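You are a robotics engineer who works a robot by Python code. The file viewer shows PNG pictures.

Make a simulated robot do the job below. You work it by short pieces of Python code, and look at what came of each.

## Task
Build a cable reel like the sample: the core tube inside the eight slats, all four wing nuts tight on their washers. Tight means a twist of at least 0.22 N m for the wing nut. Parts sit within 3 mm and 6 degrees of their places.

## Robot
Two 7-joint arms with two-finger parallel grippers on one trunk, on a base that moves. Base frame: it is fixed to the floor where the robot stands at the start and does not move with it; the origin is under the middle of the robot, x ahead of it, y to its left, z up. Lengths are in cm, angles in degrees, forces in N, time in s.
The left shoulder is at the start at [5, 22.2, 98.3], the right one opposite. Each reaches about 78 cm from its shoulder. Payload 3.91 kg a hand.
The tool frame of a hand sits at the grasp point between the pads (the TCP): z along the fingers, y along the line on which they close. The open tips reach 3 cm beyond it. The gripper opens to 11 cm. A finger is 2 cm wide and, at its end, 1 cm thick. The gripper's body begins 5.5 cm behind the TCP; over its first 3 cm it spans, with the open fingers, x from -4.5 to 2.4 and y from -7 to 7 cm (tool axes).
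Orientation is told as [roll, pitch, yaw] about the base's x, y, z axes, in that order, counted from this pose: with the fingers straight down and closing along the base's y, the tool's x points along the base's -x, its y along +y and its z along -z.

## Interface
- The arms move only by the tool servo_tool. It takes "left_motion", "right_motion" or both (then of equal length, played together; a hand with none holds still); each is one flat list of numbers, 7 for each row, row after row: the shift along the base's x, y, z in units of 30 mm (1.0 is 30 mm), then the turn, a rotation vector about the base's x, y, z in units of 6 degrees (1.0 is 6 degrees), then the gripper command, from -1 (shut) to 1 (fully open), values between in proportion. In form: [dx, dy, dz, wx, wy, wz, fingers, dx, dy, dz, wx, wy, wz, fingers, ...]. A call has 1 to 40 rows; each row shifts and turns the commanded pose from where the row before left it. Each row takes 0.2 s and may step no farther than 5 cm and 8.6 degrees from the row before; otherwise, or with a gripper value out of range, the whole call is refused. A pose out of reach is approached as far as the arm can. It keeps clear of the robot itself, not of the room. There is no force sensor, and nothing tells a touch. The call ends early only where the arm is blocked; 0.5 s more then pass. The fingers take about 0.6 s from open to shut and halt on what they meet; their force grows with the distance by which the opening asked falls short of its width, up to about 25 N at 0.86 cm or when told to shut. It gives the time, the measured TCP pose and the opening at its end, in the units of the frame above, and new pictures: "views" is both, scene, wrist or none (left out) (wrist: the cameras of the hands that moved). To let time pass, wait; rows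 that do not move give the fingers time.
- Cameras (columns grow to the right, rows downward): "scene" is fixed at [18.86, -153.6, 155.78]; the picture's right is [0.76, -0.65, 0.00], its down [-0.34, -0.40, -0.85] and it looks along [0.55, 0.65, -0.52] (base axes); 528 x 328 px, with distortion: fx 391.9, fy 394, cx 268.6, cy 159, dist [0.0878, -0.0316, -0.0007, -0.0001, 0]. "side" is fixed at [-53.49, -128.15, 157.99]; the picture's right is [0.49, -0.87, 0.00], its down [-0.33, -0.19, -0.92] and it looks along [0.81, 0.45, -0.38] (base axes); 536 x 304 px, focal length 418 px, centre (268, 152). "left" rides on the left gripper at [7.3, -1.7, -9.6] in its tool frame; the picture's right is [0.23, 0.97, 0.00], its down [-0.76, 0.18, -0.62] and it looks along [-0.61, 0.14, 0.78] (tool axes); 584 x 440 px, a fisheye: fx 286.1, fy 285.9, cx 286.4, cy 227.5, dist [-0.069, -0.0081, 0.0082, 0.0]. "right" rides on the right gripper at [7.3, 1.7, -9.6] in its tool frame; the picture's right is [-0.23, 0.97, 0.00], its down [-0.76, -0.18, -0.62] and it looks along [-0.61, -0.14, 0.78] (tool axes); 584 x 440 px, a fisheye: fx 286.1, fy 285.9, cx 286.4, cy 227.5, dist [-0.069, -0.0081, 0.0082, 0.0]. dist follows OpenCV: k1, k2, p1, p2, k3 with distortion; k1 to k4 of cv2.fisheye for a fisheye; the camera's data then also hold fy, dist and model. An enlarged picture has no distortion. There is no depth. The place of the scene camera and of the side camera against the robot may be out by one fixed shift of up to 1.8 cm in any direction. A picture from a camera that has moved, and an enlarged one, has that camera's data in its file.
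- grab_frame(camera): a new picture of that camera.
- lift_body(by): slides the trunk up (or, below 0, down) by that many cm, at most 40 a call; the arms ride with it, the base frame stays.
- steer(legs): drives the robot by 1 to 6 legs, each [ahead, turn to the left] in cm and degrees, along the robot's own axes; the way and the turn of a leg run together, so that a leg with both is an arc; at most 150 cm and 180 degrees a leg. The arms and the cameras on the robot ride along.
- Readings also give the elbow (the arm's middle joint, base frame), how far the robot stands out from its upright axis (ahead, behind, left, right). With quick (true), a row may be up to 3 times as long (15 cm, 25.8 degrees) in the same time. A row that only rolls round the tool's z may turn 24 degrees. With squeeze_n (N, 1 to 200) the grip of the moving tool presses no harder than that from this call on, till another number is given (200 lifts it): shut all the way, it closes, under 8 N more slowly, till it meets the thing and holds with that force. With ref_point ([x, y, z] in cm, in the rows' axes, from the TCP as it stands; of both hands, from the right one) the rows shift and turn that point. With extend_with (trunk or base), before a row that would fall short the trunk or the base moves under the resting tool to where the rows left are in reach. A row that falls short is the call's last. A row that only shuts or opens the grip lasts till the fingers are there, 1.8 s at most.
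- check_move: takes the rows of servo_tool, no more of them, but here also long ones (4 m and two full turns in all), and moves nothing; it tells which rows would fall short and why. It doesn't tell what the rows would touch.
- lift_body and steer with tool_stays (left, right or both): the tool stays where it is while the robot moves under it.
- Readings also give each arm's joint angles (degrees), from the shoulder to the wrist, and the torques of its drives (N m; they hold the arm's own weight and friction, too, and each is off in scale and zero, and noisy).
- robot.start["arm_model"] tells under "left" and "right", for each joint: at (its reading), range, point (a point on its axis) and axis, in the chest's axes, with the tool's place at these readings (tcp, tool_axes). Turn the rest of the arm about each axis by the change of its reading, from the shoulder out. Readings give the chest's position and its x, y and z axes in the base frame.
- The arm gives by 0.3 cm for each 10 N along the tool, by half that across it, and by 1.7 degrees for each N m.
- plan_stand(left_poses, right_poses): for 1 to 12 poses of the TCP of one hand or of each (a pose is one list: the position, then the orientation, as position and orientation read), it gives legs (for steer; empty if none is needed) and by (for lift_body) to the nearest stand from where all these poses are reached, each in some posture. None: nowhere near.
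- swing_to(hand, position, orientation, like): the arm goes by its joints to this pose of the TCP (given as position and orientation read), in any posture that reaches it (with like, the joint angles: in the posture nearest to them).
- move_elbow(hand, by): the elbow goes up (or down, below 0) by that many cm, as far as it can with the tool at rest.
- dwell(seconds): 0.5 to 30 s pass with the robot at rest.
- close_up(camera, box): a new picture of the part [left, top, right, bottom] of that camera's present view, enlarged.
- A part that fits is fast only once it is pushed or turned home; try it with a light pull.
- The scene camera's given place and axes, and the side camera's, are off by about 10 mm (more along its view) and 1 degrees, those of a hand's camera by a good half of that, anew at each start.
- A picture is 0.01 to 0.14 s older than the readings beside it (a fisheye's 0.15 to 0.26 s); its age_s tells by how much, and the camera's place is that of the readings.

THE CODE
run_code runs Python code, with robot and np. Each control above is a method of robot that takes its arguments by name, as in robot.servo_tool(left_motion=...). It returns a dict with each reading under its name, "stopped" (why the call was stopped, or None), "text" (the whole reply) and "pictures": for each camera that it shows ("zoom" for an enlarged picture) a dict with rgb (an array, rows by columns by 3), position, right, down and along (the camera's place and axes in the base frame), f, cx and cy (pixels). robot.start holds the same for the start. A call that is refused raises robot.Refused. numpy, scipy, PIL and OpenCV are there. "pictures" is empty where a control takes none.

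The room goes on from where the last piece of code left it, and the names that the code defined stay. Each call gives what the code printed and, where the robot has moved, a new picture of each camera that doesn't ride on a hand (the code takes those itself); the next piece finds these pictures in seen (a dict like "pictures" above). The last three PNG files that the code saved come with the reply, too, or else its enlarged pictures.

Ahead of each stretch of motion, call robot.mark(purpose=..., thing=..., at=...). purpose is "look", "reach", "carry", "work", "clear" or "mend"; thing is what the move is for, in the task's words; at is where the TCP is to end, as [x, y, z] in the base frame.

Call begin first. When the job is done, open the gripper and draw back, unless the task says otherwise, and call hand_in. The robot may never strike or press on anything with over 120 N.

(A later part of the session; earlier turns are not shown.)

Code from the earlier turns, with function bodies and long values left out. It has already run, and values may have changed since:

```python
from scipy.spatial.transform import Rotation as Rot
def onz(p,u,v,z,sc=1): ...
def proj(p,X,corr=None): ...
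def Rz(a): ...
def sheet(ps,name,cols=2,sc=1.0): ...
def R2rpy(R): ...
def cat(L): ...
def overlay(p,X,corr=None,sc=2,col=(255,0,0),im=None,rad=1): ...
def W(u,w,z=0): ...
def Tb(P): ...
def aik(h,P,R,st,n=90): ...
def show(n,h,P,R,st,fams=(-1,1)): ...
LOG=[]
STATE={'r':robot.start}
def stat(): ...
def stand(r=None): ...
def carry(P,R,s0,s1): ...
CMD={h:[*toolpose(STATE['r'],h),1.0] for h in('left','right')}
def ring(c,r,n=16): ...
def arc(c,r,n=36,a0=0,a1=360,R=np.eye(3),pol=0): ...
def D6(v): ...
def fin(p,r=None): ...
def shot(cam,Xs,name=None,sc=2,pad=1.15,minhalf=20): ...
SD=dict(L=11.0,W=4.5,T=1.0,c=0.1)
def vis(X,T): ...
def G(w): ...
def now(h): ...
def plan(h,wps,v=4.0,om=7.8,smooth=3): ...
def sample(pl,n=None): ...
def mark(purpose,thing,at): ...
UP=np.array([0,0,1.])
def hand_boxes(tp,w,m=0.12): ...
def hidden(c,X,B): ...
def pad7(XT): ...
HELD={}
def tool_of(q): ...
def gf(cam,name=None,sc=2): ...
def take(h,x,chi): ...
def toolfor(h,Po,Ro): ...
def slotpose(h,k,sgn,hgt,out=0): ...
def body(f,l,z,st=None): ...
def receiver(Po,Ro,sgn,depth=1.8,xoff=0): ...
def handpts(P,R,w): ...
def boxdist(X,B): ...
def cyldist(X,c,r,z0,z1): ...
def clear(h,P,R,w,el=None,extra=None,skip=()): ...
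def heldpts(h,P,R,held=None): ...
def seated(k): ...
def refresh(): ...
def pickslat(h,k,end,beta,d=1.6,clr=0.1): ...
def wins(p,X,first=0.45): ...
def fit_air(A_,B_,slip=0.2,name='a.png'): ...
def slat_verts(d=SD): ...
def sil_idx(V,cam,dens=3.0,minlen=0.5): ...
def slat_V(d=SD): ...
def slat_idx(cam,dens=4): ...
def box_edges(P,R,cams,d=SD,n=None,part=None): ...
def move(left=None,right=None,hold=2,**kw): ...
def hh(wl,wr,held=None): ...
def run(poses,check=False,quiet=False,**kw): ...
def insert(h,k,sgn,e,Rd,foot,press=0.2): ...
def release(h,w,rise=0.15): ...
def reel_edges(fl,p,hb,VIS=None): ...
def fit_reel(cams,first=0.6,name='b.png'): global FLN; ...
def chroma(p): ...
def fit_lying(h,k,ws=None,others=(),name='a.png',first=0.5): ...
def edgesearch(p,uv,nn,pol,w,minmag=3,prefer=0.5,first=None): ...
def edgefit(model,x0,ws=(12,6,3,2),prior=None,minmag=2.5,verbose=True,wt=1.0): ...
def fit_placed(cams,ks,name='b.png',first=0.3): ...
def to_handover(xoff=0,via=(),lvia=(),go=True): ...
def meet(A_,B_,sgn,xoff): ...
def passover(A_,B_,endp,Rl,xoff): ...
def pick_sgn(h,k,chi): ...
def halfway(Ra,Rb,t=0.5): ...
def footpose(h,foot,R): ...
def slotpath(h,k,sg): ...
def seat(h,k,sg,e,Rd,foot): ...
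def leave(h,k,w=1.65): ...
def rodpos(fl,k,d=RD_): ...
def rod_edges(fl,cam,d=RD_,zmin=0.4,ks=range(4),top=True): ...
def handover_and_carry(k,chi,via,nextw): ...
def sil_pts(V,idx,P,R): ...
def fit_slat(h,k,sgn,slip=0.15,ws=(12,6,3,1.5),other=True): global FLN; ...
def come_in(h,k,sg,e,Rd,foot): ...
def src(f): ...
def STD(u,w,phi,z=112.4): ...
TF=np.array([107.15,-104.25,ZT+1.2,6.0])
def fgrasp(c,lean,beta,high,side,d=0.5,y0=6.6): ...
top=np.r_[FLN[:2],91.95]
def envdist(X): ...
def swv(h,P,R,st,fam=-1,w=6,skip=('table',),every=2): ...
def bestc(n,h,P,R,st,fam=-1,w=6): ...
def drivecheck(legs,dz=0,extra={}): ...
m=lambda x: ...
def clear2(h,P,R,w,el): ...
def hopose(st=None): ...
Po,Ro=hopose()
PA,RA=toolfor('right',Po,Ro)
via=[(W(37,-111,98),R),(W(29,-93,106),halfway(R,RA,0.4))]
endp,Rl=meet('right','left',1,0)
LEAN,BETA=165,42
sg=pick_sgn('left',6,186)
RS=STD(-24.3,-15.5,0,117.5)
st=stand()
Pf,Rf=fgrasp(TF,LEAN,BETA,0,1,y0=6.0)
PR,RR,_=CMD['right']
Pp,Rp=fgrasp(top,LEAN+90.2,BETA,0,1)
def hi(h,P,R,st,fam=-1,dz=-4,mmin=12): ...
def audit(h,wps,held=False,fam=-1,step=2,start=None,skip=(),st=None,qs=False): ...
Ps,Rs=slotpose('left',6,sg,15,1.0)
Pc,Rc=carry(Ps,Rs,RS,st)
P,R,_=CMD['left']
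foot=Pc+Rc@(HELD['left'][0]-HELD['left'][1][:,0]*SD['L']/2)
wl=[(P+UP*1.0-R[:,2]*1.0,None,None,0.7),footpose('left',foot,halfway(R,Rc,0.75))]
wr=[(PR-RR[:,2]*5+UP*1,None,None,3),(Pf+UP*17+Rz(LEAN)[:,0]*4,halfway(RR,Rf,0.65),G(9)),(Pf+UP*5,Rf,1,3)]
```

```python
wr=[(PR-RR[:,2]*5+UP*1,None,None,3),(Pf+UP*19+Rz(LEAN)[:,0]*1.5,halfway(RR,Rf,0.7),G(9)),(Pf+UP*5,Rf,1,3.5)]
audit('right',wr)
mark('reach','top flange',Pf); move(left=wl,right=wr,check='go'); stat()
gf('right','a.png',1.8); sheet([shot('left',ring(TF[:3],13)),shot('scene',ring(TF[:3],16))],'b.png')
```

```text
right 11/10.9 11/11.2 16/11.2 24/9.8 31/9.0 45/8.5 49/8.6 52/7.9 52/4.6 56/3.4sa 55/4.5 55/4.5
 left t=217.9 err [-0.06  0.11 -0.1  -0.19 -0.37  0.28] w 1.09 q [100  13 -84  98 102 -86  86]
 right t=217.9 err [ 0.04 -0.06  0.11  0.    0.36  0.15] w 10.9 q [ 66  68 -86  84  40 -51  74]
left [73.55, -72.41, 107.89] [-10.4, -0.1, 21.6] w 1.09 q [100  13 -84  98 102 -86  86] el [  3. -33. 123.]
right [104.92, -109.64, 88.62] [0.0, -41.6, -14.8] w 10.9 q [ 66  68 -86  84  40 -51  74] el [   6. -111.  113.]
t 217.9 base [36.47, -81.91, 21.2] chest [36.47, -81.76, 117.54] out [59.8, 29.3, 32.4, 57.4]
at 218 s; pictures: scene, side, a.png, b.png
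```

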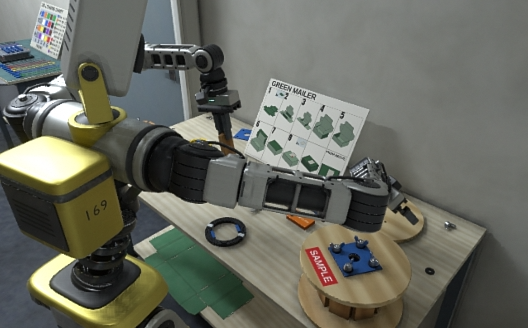

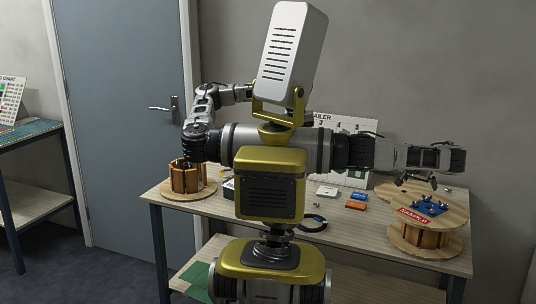

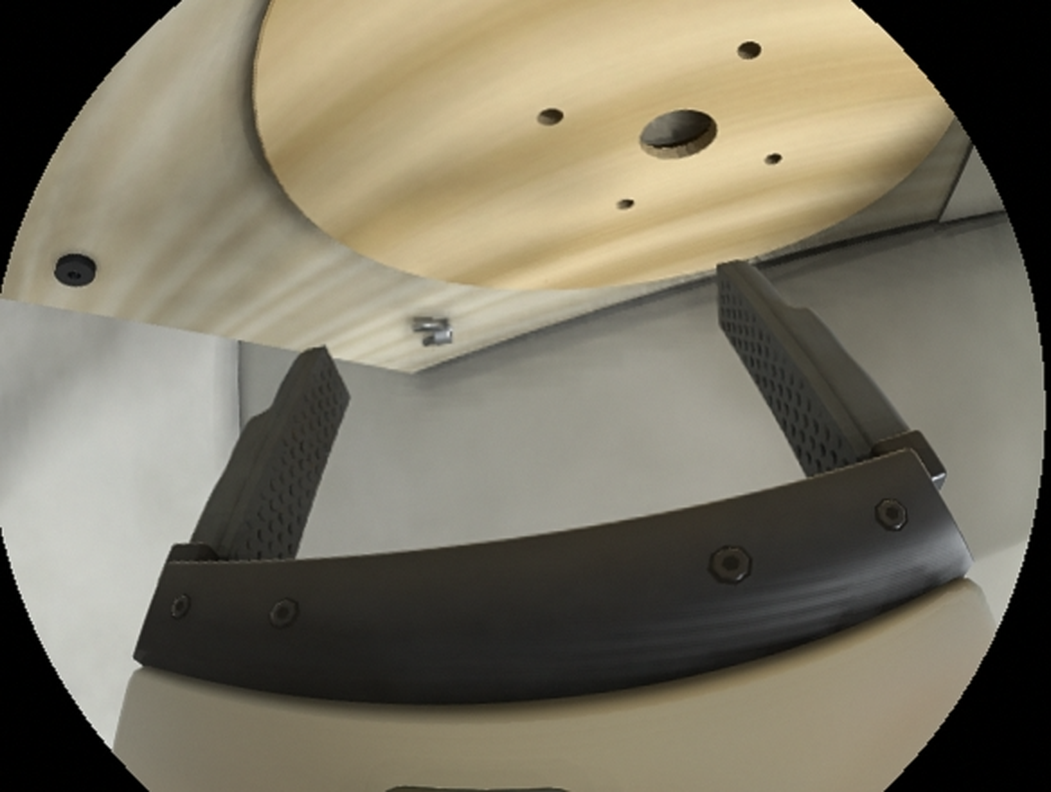

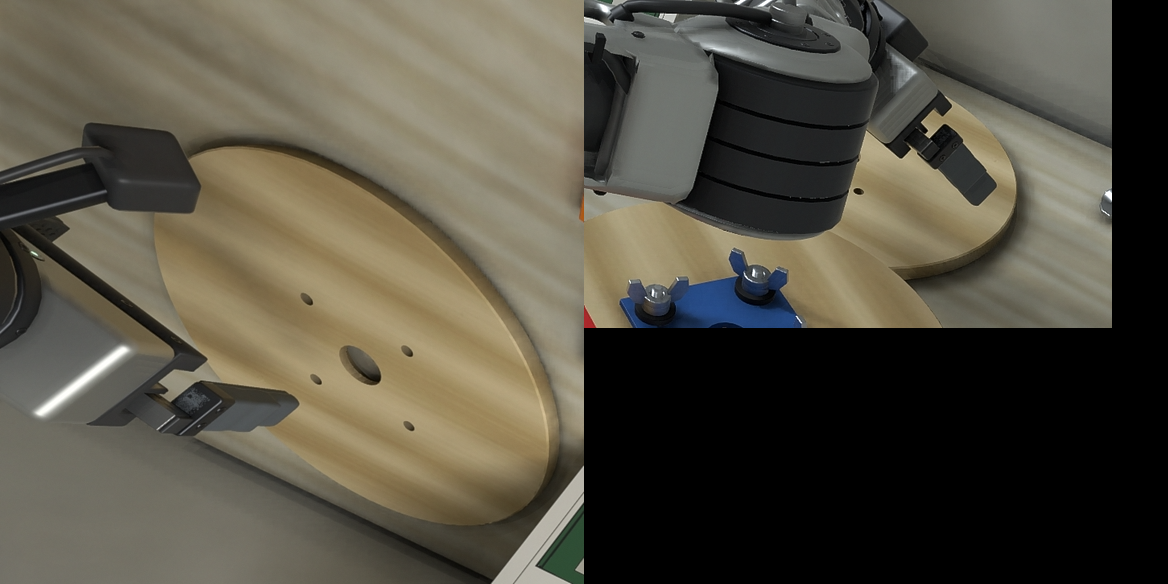

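```python
TD=dict(Rt=11.89,Ro=12.0,rb=1.29,rh=0.37,rp=4.20,ch=0.11)
def tf_edges(c,Rm,cam,d=TD,parts='rbh'):
    """c: centre of the top face, Rm: its axes"""
    L=[]; cl=Rm.T@(cam-c)
    if 'r' in parts:
        X,T=arc(c,d['Rt'],120,R=Rm,pol=0); v=cam-X; e=(X-c)/d['Rt']; rad=(v*e).sum(1); up=v@Rm[:,2]
        L.append((X,np.c_[T,((-rad>up*1.0)&(up>0))*1.0]))
        X,T=arc(c-Rm[:,2]*d['ch'],d['Ro'],120,R=Rm,pol=0); v=cam-X; e=(X-c)/d['Ro']; rad=(v*e).sum(1); up=v@Rm[:,2]
        L.append((X,np.c_[T,((-rad<up*1.0)&(rad<0))*1.0]))
    if 'b' in parts: L.append(pad7(arc(c,d['rb'],36,R=Rm,pol=1)))
    if 'h' in parts:
        for k in range(4): L.append(pad7(arc(c+Rm@Rz(45+90*k)@[d['rp'],0,0],d['rh'],14,R=Rm,pol=1)))
    return cat(L)
def RotD(v): return Rot.from_rotvec(np.radians(v)).as_matrix()
def tfviews(c,Rm):
    P,R=now('right'); rimp=P+R@[1,-5.5,3]; e=rimp-c; e-=Rm[:,2]*(e@Rm[:,2]); e/=np.linalg.norm(e)
    return [shot('right',ring(c,5)),shot('right',ring(c+e*11,4.5)),fin(gf('right')),shot('left',ring(c,5)),shot('left',ring(c,12.3))]
P,R=now('right'); print('y sign',(R.T@(TF[:3]-P)))
vs=tfviews(TF[:3],Rz(TF[3])); hb=hand_boxes((P,R),10.9,0.3)+[(P+R@[7.6,1.7,-10.5],R,np.array([2.6,2.6,2.6]))]
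PARTS=['bh','r','r','bh','r']; VIS={}
def m(x):
    d=dict(TD,Rt=x[4]-0.11,Ro=x[4],rb=x[5],rh=x[6]); out=[]
    for i,p in enumerate(vs):
        X,T=tf_edges(x[:3],Rz(x[3]),p['position'],d,PARTS[i])
        if i not in VIS: VIS[i]=T[:,6]*~hidden(p['position'],X,hb if p['cam']=='left' else hb[:-1])
        T[:,6]=VIS[i]; out.append((p,X,T,D6(x[7:13]) if p['cam']=='left' else None))
    return out
x0=np.r_[TF,12,1.29,.37,np.zeros(6)]
x,sd,_=edgefit(m,x0,(24,12,6),prior=lambda x:np.r_[(x[2]-TF[2])/.1,(x[4:7]-x0[4:7])/.005,x[7:10]/.15,x[10:13]/.25]); VIS={}
x,sd,_=edgefit(m,x,(6,3,1.5),prior=lambda x:np.r_[(x[2]-TF[2])/.1,(x[4:7]-x0[4:7])/.3,x[7:10]/.15,x[10:13]/.25]); print(x.round(3),sd.round(3))
sheet([overlay(p,vis(X,T),c_,1) for p,X,T,c_ in m(x)],'a.png',cols=3,sc=0.9)
```

```text
y sign [4.023 6.054 6.452]
edges ['92/92/92 m0.11', '27/28/100 m0.18', '62/74/100 m0.23', '92/92/92 m0.14', '38/38/38 m0.26']
edges ['92/92/92 m0.12', '27/27/100 m0.17', '70/71/100 m0.21', '92/92/92 m0.06', '38/38/38 m0.15']
[ 107.708 -104.323   81.188    6.205   11.997    1.286    0.359   -0.206    0.113   -0.054    0.093   -0.059    0.063] [0.009 0.003 0.007 0.05  0.009 0.002 0.002 0.037 0.067 0.058 0.048 0.051 0.057]
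at 218 s; pictures: a.png
```

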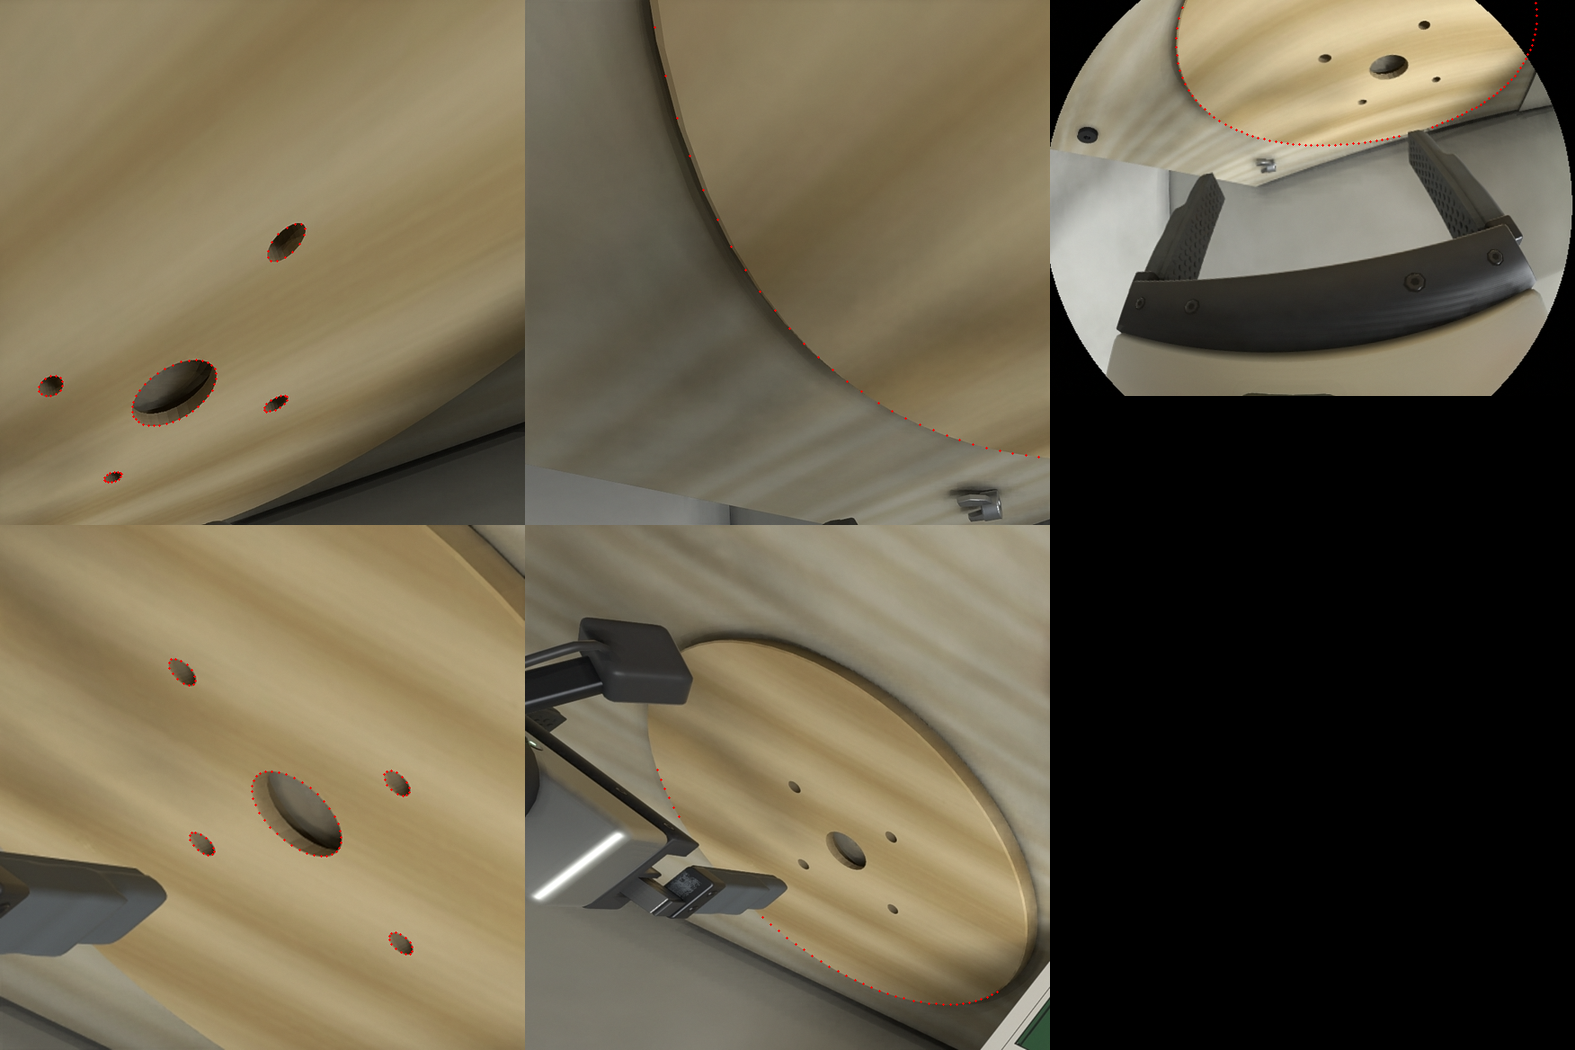

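```python
TF=x[:4].copy(); TD.update(rb=1.286,rh=0.359); TFR=Rz(TF[3]); TFc=TF[:3].copy()
def fit_tf(c,Rm,ws=(10,5,2.5,1.5),tilt=0.3,left=True,name='a.png',dz=0.2,extra=[]):
    P,R=now('right'); w=STATE['r']['right_width']; vs=tfviews(c,Rm); parts=['bh','r','r','bh','r']
    if not left: vs=vs[:3]
    hb=hand_boxes((P,R),w,0.2)+list(extra); cb=[(P+R@[7.6,1.7,-10.5],R,np.array([2.6,2.6,2.6]))]; VIS={}
    def m(x):
        out=[]
        for i,p in enumerate(vs):
            X,T=tf_edges(x[:3],RotD(x[3:6])@Rm,p['position'],TD,parts[i])
            if i not in VIS:
                VIS[i]=T[:,6]*~hidden(p['position'],X,hb+cb if p['cam']=='left' else hb)
                if i==2: uv=proj(p,X); VIS[i]*=np.hypot(uv[:,0]-286,uv[:,1]-227)<275
            T[:,6]=VIS[i]; out.append((p,X,T,D6(x[6:12]) if p['cam']=='left' else None))
        return out
    x,sd,_=edgefit(m,np.r_[c,np.zeros(9)],ws,prior=lambda x:np.r_[(x[2]-c[2])/dz,x[3:5]/tilt,x[6:9]/.2,x[9:12]/.3])
    c2=x[:3]; R2=RotD(x[3:6])@Rm; Pt,Rt=tool_of(vs[0]); n=-Rt[:,1]-R2[:,2]*(-Rt[:,1]@R2[:,2]); n/=np.linalg.norm(n); e=np.cross(n,R2[:,2])
    F=np.c_[n,e,R2[:,2]]; cb_=F.T@(Pt+Rt@[1,w/2,3]-c2); cr_=F.T@(Pt+Rt@[1,-w/2,3]-c2)
    print('moved',(c2-c).round(2),x[3:6].round(2),'bore corner(out,lean,up)',cb_.round(2),'rim corner',cr_.round(2),'tilt',np.degrees(R2[:2,2]).round(2),'w',w)
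    HELD['tf']=(Rt.T@(c2-Pt),Rt.T@R2)
    if name: sheet([overlay(p,vis(X,T),c_,1) for i,(p,X,T,c_) in enumerate(m(x)) if i in(0,1,3)],name,cols=3,sc=0.9)
    return c2,R2,cb_,cr_,F
TFc,TFR,cb,cr,F=fit_tf(TFc,TFR,name=None)
n,e=F[:,0],F[:,1]; print(n,e,Rz(LEAN)[:,0])
P,R=now('right'); Pc,Rc,_=CMD['right']; Cb=P+R@[1,5.45,3]
def tf_target(s,d,rho):
    """commanded pose that brings the bore corner to (s,0.05,-d) with the rim finger raised by rho"""
    P,R=tool_of(fin(gf('right'))); Pc,Rc,_=CMD['right']; w=STATE['r']['right_width']; Cb=P+R@[1,w/2,3]
    rho0=np.degrees(np.arcsin(-R[2,1])); Rd=Rot.from_rotvec(-F[:,1]*np.radians(rho0-rho)*np.sign(np.cross(F[:,1],F[:,0])[2])).as_matrix()
    return Rd@(Pc-Cb)+TFc+F@[s,0.05,-d],Rd@Rc
P1,R1=tf_target(0.55,0.48,4.5); print(np.degrees(np.arcsin(-R1[2,1])),P1+R1@[1,5.45,3]-TFc,P1+R1@[1,-5.45,3]-TFc); bestc('x','right',P1,R1,stand(),w=11)
```

```text
edges ['92/92/92 m0.10', '28/28/100 m0.16', '64/65/70 m0.16', '92/92/92 m0.08', '38/38/38 m0.14']
moved [-0.  0.  0.] [0.03 0.06 0.03] bore corner(out,lean,up) [0.43 0.09 4.51] rim corner [11.33  0.09  4.53] tilt [ 0.06 -0.03] w 10.9
[-0.256 -0.967 -0.   ] [-0.967  0.256  0.001] [-0.966  0.259  0.   ]
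4.408961942986525 [-0.198 -0.476 -0.572] [ -3.01  -10.973   0.266]
x                      34 (3.6, 'sample') [  78   61 -112   77   38  -46   86] [   9 -108  114]
at 218 s; pictures: 771_zoom.png, 774_zoom.png, 776_zoom.png
```

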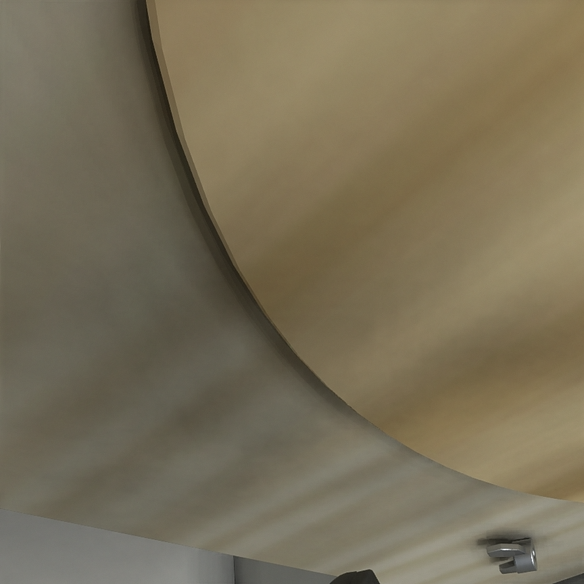

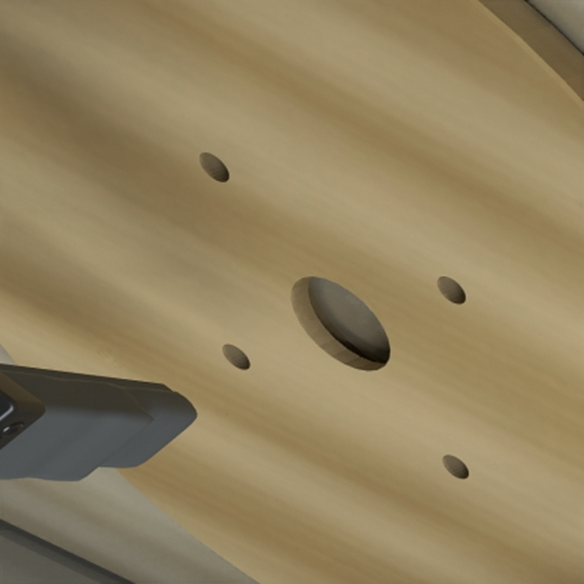

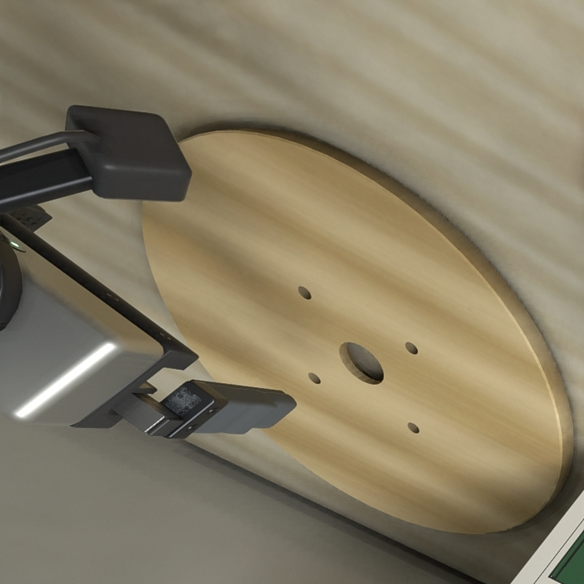

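```python
P1,R1=tf_target(0.6,0.43,4.5); P2,R2=tf_target(1.3,0.45,4.0)
mark('reach','top flange',P2)
ps=sample(plan('right',[(P1+UP*0.9,R1,1,1.6),(P1,R1,1,0.6)],smooth=2))+[(P1+(P2-P1)*t,R1 if t<0.6 else R2,1) for t in(0.3,0.65,1,1,1)]
run({'right':ps})
TFc,TFR,cb,cr,F=fit_tf(TFc+n*0.1,TFR,ws=(14,7,3,1.5))
```

```text
right t=220.0 err [ 0.01  0.06  0.16 -0.01  0.31  0.23] w 10.92 q [ 62  64 -87  78  35 -49  77]
edges ['74/74/76 m0.08', '23/23/92 m0.12', '43/49/61 m0.20', '64/64/65 m0.08', '33/34/38 m0.16']
moved [-0.01  0.13  0.  ] [-0.01 -0.12 -0.04] bore corner(out,lean,up) [ 1.21  0.08 -0.4 ] rim corner [12.1   0.08  0.37] tilt [-0.06 -0.01] w 10.92
at 220 s; pictures: scene, side, a.png
```

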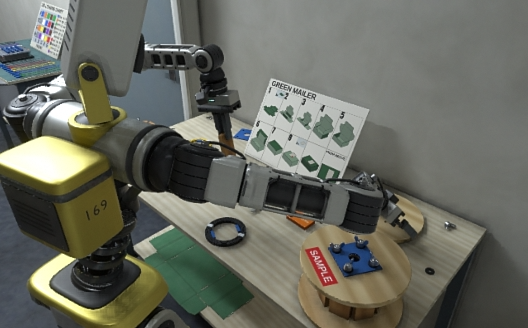

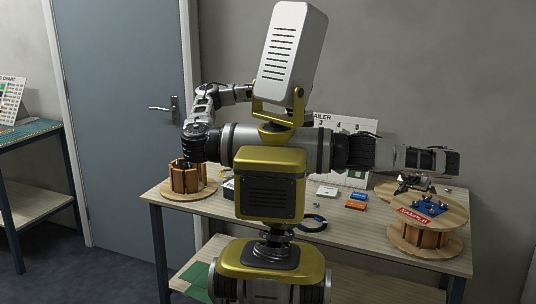

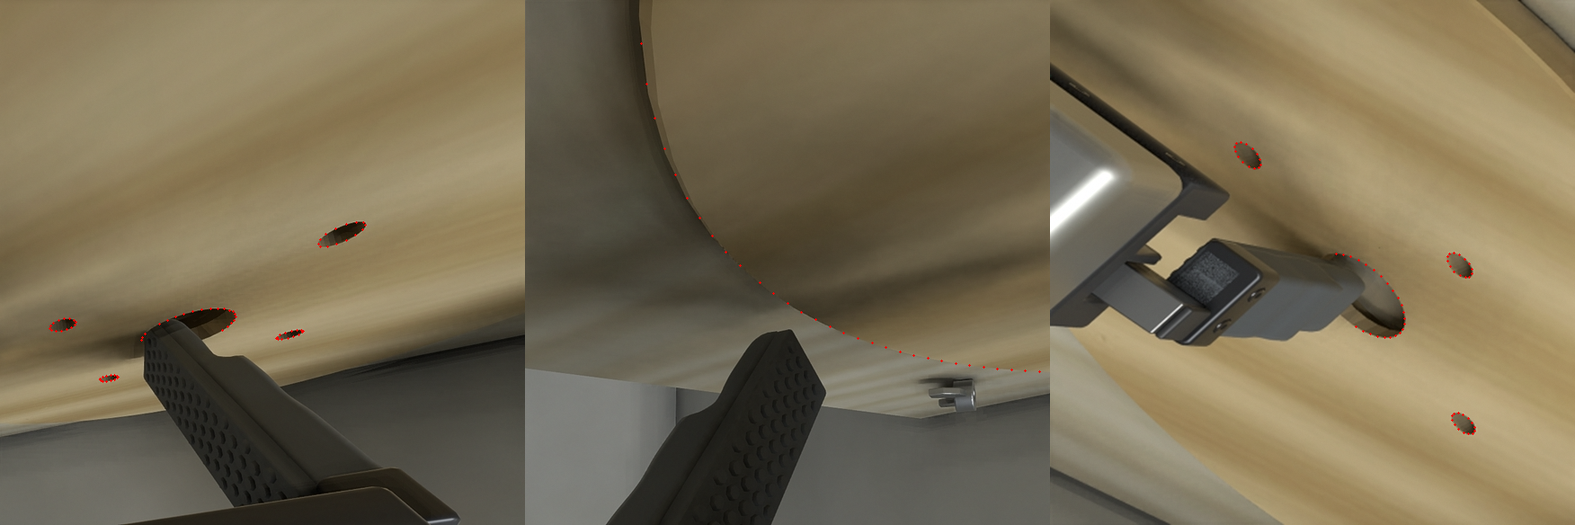

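```python
Ts=[tf_target(s,d,rho) for s,d,rho in((1.33,0.40,3.2),(1.42,0.41,2.2),(1.48,0.44,1.0),(1.5,0.49,-0.3),(1.5,0.53,-1.4))]
ps=[(a,b,1) for a,b in Ts]; run({'right':ps+[ps[-1]]*2})
TFc,TFR,cb,cr,F=fit_tf(TFc+n*0.25,TFR,ws=(14,7,3,1.5)); print(STATE['r']['right_joint torques'],LOG[-2]['right_joint torques'])
```

```text
right t=221.5 err [-0.    0.13  0.1   0.16  0.18  0.13] w 10.92 q [ 60  66 -86  78  36 -43  79]
edges ['73/73/73 m0.09', '27/28/92 m0.19', '49/57/61 m0.21', '65/65/65 m0.07', '38/38/39 m0.13']
moved [ 0.11 -0.01 -0.11] [ 0.15 -0.08  0.03] bore corner(out,lean,up) [ 1.18  0.18 -0.46] rim corner [12.09  0.18 -0.73] tilt [-0.13 -0.16] w 10.92
[9.3, 6.05, 5.49, 0.06, -0.37, -0.18, -0.07] [9.79, 6.33, 5.79, 0.02, -0.51, -0.17, -0.01]
at 222 s; pictures: scene, side, a.png
```

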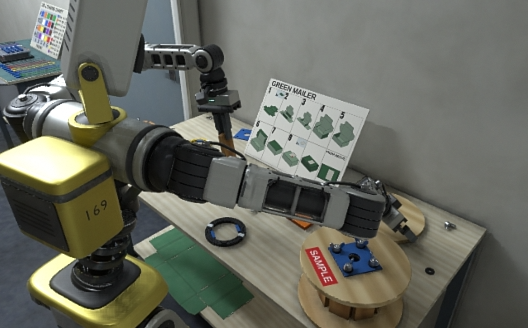

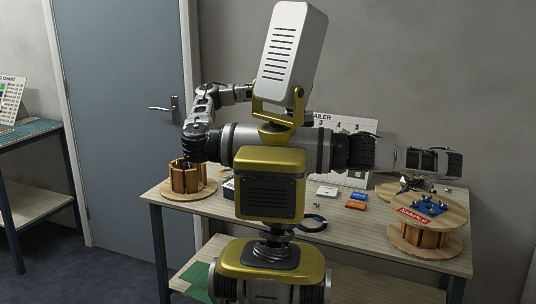

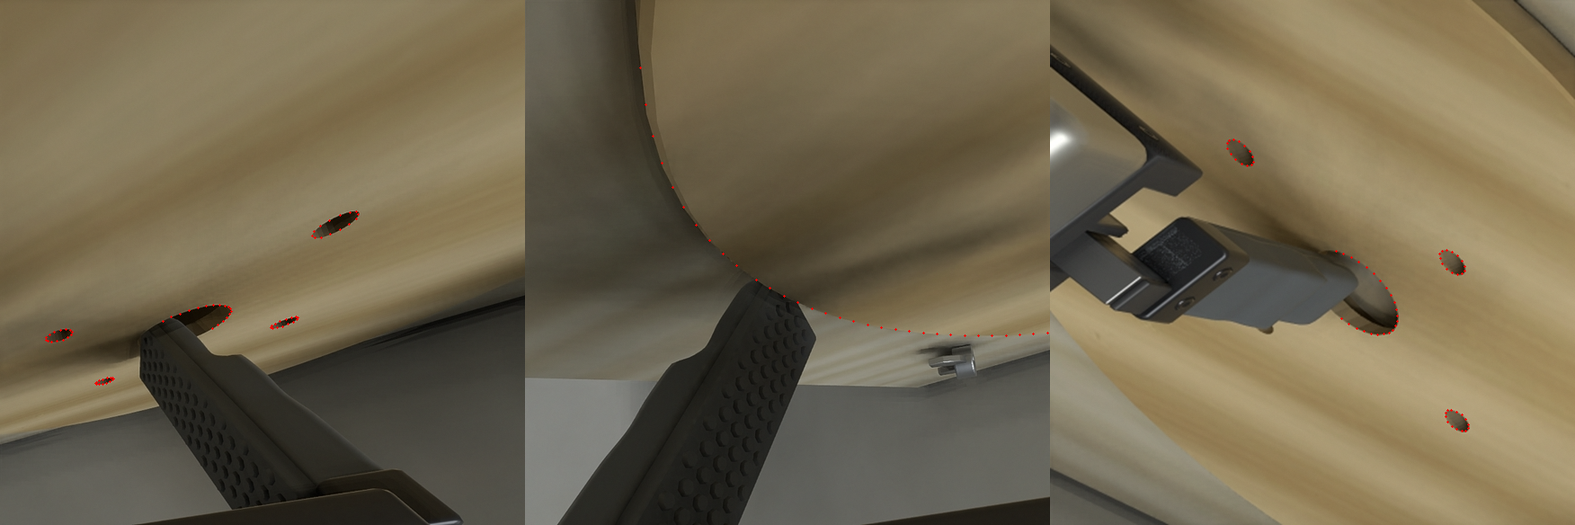

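```python
P,R,_=CMD['right']; P1=P-F[:,1]*0.14-UP*0.1
run({'right':[(P1,R,1)]*3+[(P1,R,-1)]*3})
TFc,TFR,cb,cr,F=fit_tf(TFc,TFR,ws=(10,5,3,1.5),name='b.png')
assert STATE['r']['right_width']>10.4
mark('carry','top flange',fgrasp(top,LEAN+90.2,BETA,0,1)[0])
run({'right':[(P1+UP*z,R,-1) for z in(0.15,0.5,0.9,1.2,1.2,1.2)]})
TFc,TFR,cb,cr,F=fit_tf(TFc+UP*1.1,TFR,ws=(20,10,5,3,1.5),tilt=3,dz=1); print(TFc)
```

```text
right t=223.0 err [-0.07  0.11  0.02  0.2   0.27 -0.05] w 10.85 q [ 59  65 -86  77  36 -43  79]
edges ['71/72/72 m0.08', '27/27/92 m0.18', '49/57/61 m0.18', '65/65/65 m0.05', '38/39/39 m0.12']
moved [ 0.07 -0.14  0.01] [-0.19  0.12 -0.46] bore corner(out,lean,up) [ 1.13  0.18 -0.66] rim corner [11.97  0.18 -0.97] tilt [-0.02  0.02] w 10.85
 right t=224.8 err [-0.17 -0.03  0.14  0.18  0.27 -0.15] w 0.02 q [ 60  67 -86  79  37 -44  78]
edges ['17/20/92 m0.55', '0/0/85 m0.00', '26/36/55 m0.46', '3/5/92 m0.61', '9/12/38 m0.43']
moved [ 1.69 -0.47 -0.  ] [ -0.32   6.43 -10.88] bore corner(out,lean,up) [ 6.67  1.93 -0.97] rim corner [ 6.69  1.93 -0.97] tilt [ 6.4  -0.26] w 0.02
[ 109.492 -105.16    82.188]
at 225 s; pictures: scene, side, b.png, a.png
```

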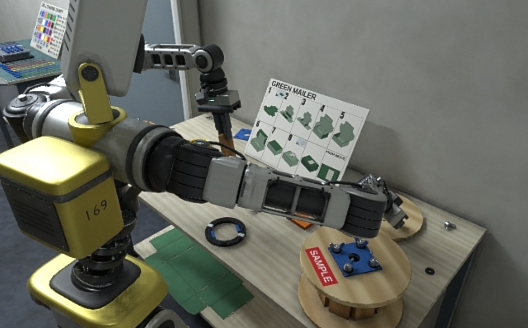

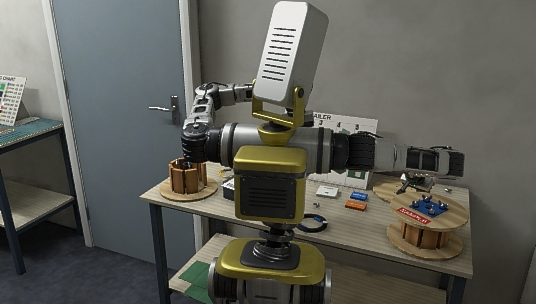

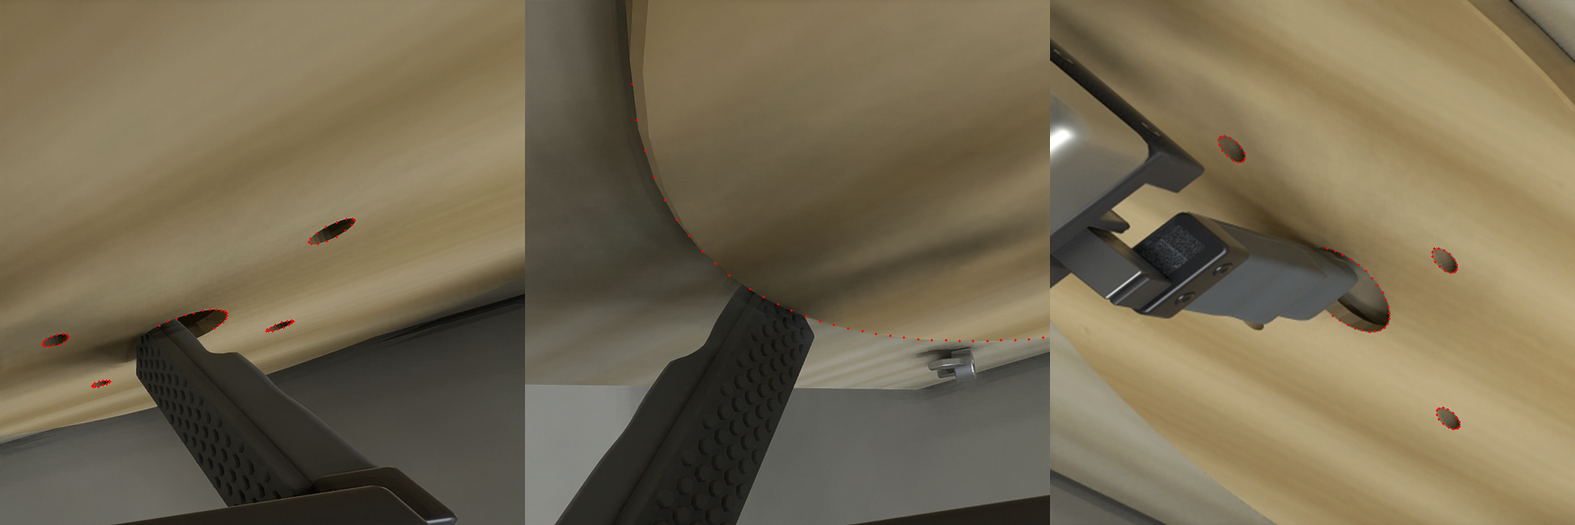

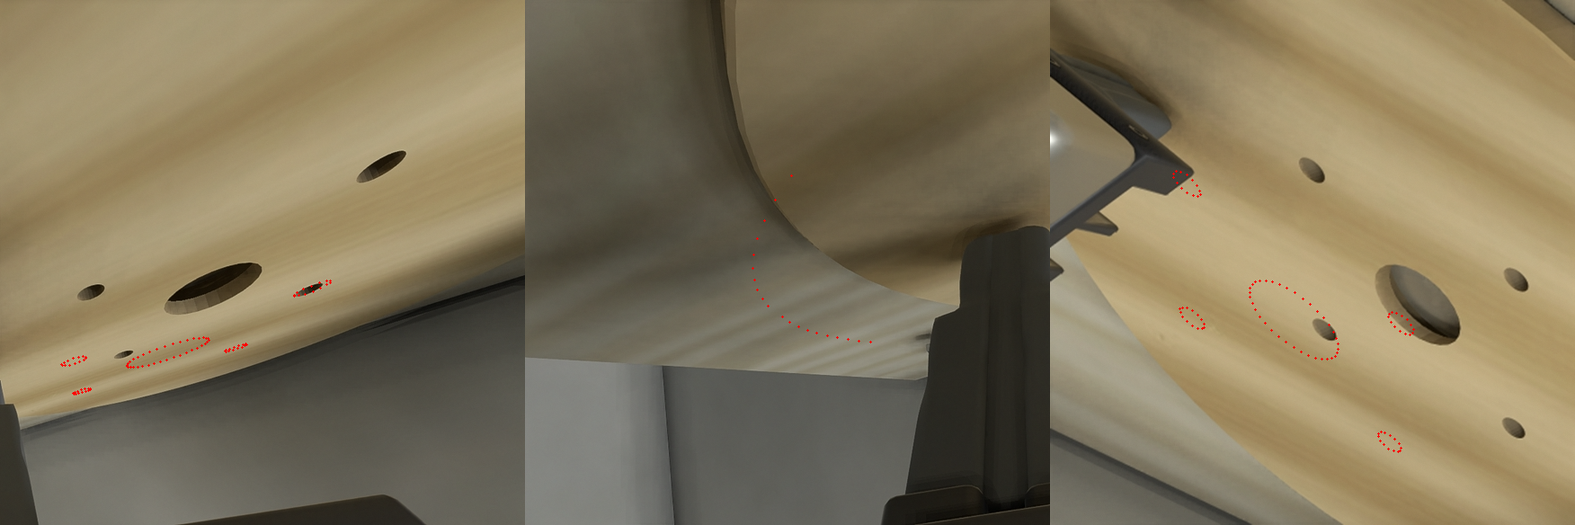

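```python
c0=np.array([107.8,-104.69,81.1])
pl=shot('left',ring(c0,6),'b.png',1.5)
a=gf('right','a.png',1.6)
print([ (round(r['clock'],1),r['right_width'],r['right_joint torques']) for r in LOG[-4:]])
print(STATE['r']['text'])
```

```text
[(220.0, 10.92, [9.79, 6.33, 5.79, 0.02, -0.51, -0.17, -0.01]), (221.5, 10.92, [9.3, 6.05, 5.49, 0.06, -0.37, -0.18, -0.07]), (223.0, 10.85, [10.13, 4.92, 6.1, 0.56, -0.38, 0.2, 0.04]), (224.8, 0.02, [9.73, 5.48, 6.12, 0.66, -0.42, 0.19, 0.03])]
clock: 224.8
left_position: [73.55, -72.4, 107.88]
left_orientation: [-10.4, -0.1, 21.6]
left_width: 1.09
left_joint angles: [100.3, 13.4, -84.4, 98.2, 101.7, -86.0, 86.3]
left_joint torques: [9.34, 0.1, 8.43, 0.12, 0.11, 0.22, 0.02]
left_elbow: [58.14, -44.36, 122.86]
right_position: [104.59, -110.91, 84.48]
right_orientation: [2.2, -41.6, -16.6]
right_width: 0.02
right_joint angles: [60.3, 66.7, -85.6, 79.3, 37.2, -44.4, 78.0]
right_joint torques: [9.73, 5.48, 6.12, 0.66, -0.42, 0.19, 0.03]
right_elbow: [69.83, -120.95, 110.79]
right joints allow a turn about the tool's z of: [100.0, -270.0]
trunk travel left (down, up): [-41.9, 6.4]
robot x, y, heading: [36.47, -81.91, 21.2]
stands out: [55.8, 29.3, 32.4, 55.2]
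chest position: [36.48, -81.75, 117.54]
chest axes: [[0.9331, 0.3595, 0.0], [-0.3595, 0.9331, 0.0], [0.0, 0.0, 1.0]]
at 225 s; pictures: b.png, a.png
```

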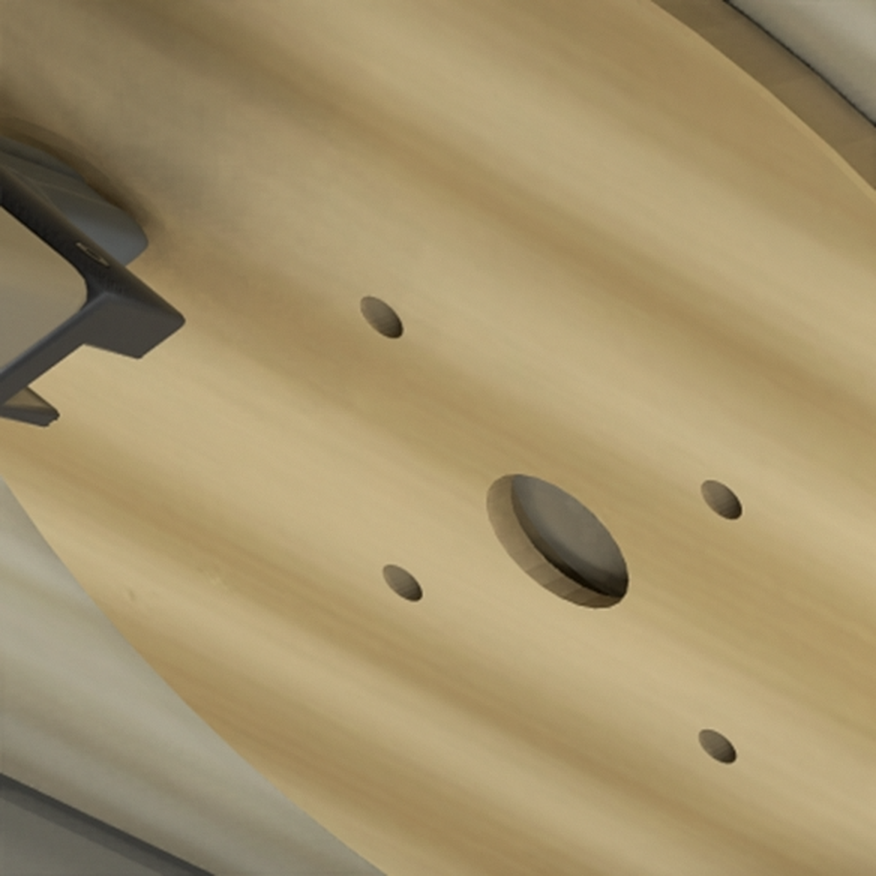

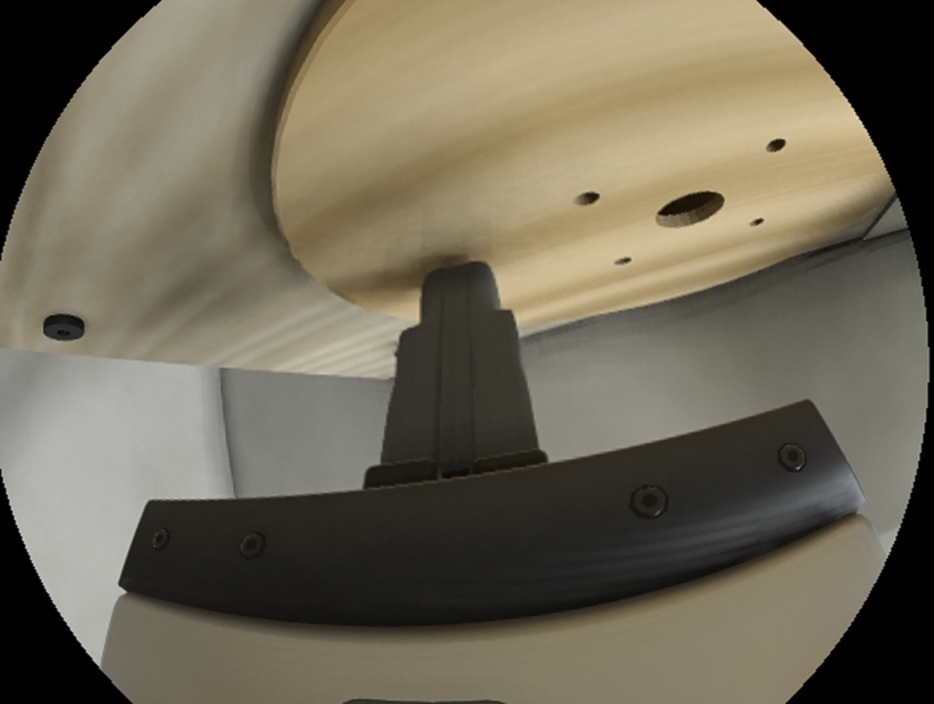

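```python
pts=[onz(pl,u,v,81.1,1.5) for u,v in((557,541),(381,316),(721,499),(717,746),(402,582))]; print(np.array(pts))
yaw=np.degrees(np.arctan2(*(pts[1]-pts[3])[1::-1])); print(yaw,(yaw-45)%90)
TFc,TFR,cb,cr,F=fit_tf(np.r_[np.mean(pts[1:],0)[:2],81.1],Rz((yaw-45)%90),ws=(24,12,6,3,1.5)); print(TFc,np.degrees(np.arctan2(TFR[1,0],TFR[0,0])),F.T@(TFc-c0))
p=shot('left',ring(TFc,1.5),'b.png',1.5,minhalf=5)
```

```text
[[ 107.994 -103.515   81.1  ]
 [ 105.288 -106.714   81.1  ]
 [ 104.799 -100.805   81.1  ]
 [ 110.722 -100.304   81.1  ]
 [ 111.208 -106.211   81.1  ]]
-130.28843024340307 4.71156975659693
edges ['92/92/92 m0.09', '14/14/83 m0.27', '42/47/51 m0.13', '92/92/92 m0.07', '38/38/41 m0.13']
moved [ 0.07 -0.19  0.06] [ 0.01 -0.09  0.1 ] bore corner(out,lean,up) [7.74 0.24 0.44] rim corner [7.76 0.24 0.44] tilt [-0.09 -0.01] w 0.02
[ 108.071 -103.7     81.161] 4.806955507731933 [-1.026 -0.003  0.06 ]
at 225 s; pictures: a.png, b.png
```

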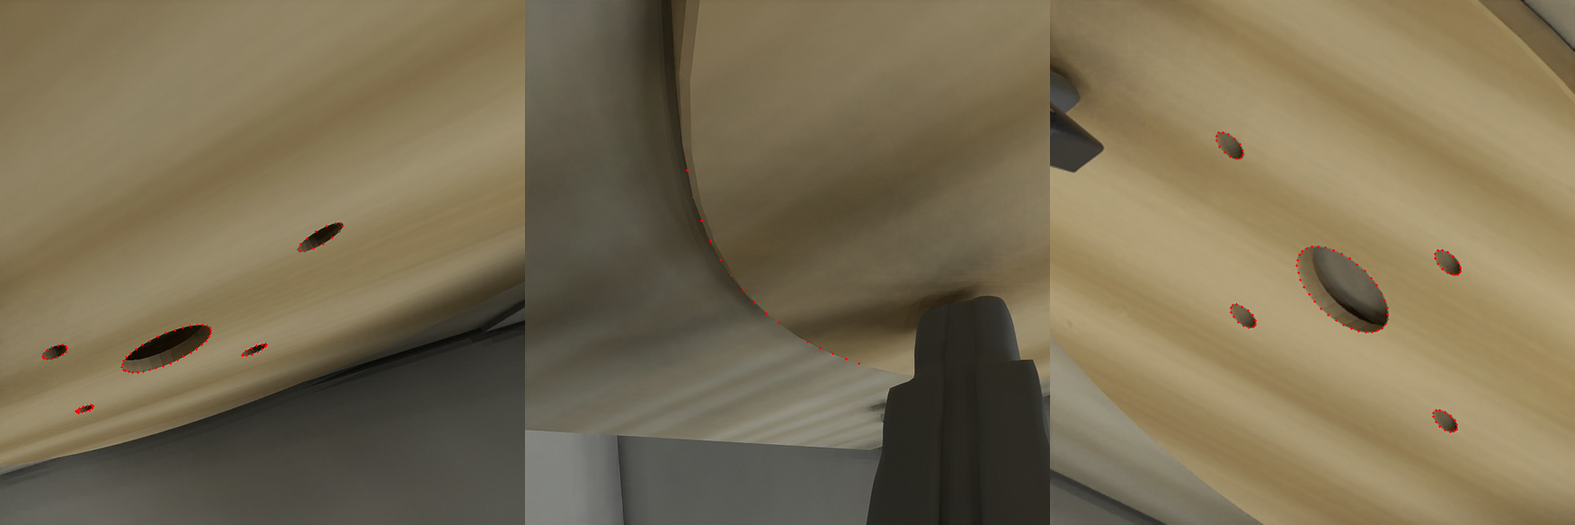

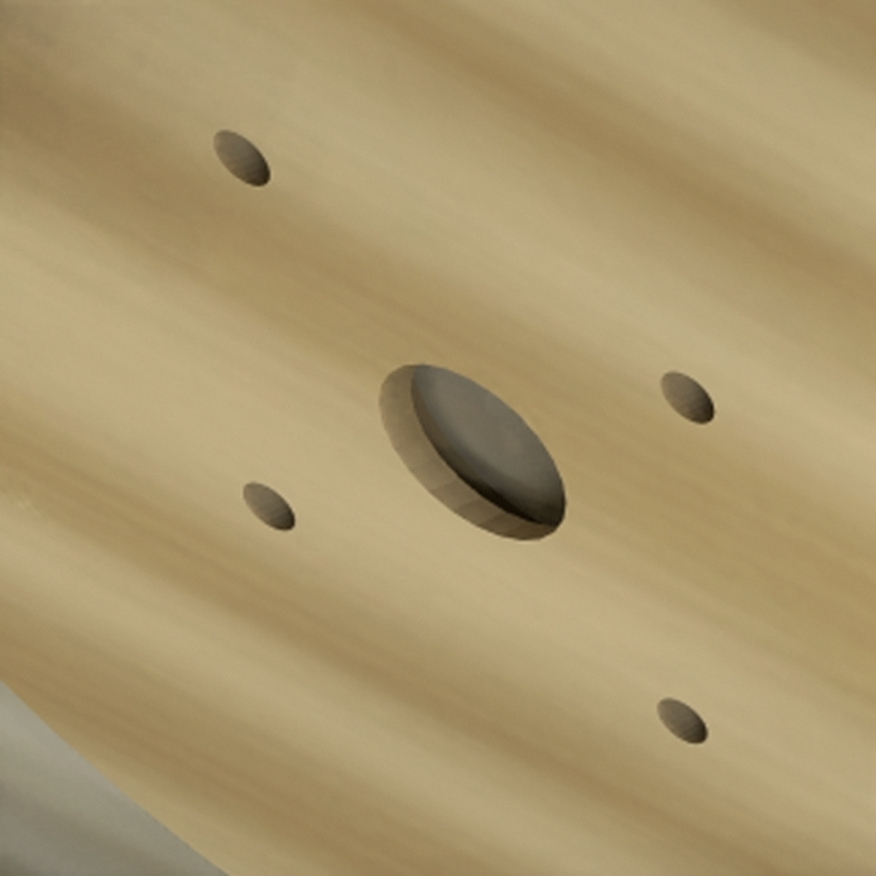

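```python
gl=gf('left','a.png',2.0)
pb=shot('left',ring(W(28,-76,81),15),'b.png',1.7)
print(Tb(TFc)); ps_=shot('scene',ring(W(24,-72,81),22),'c.png',2)
```

```text
[ 46.031 -96.941  81.161]
at 225 s; pictures: a.png, b.png, c.png
```

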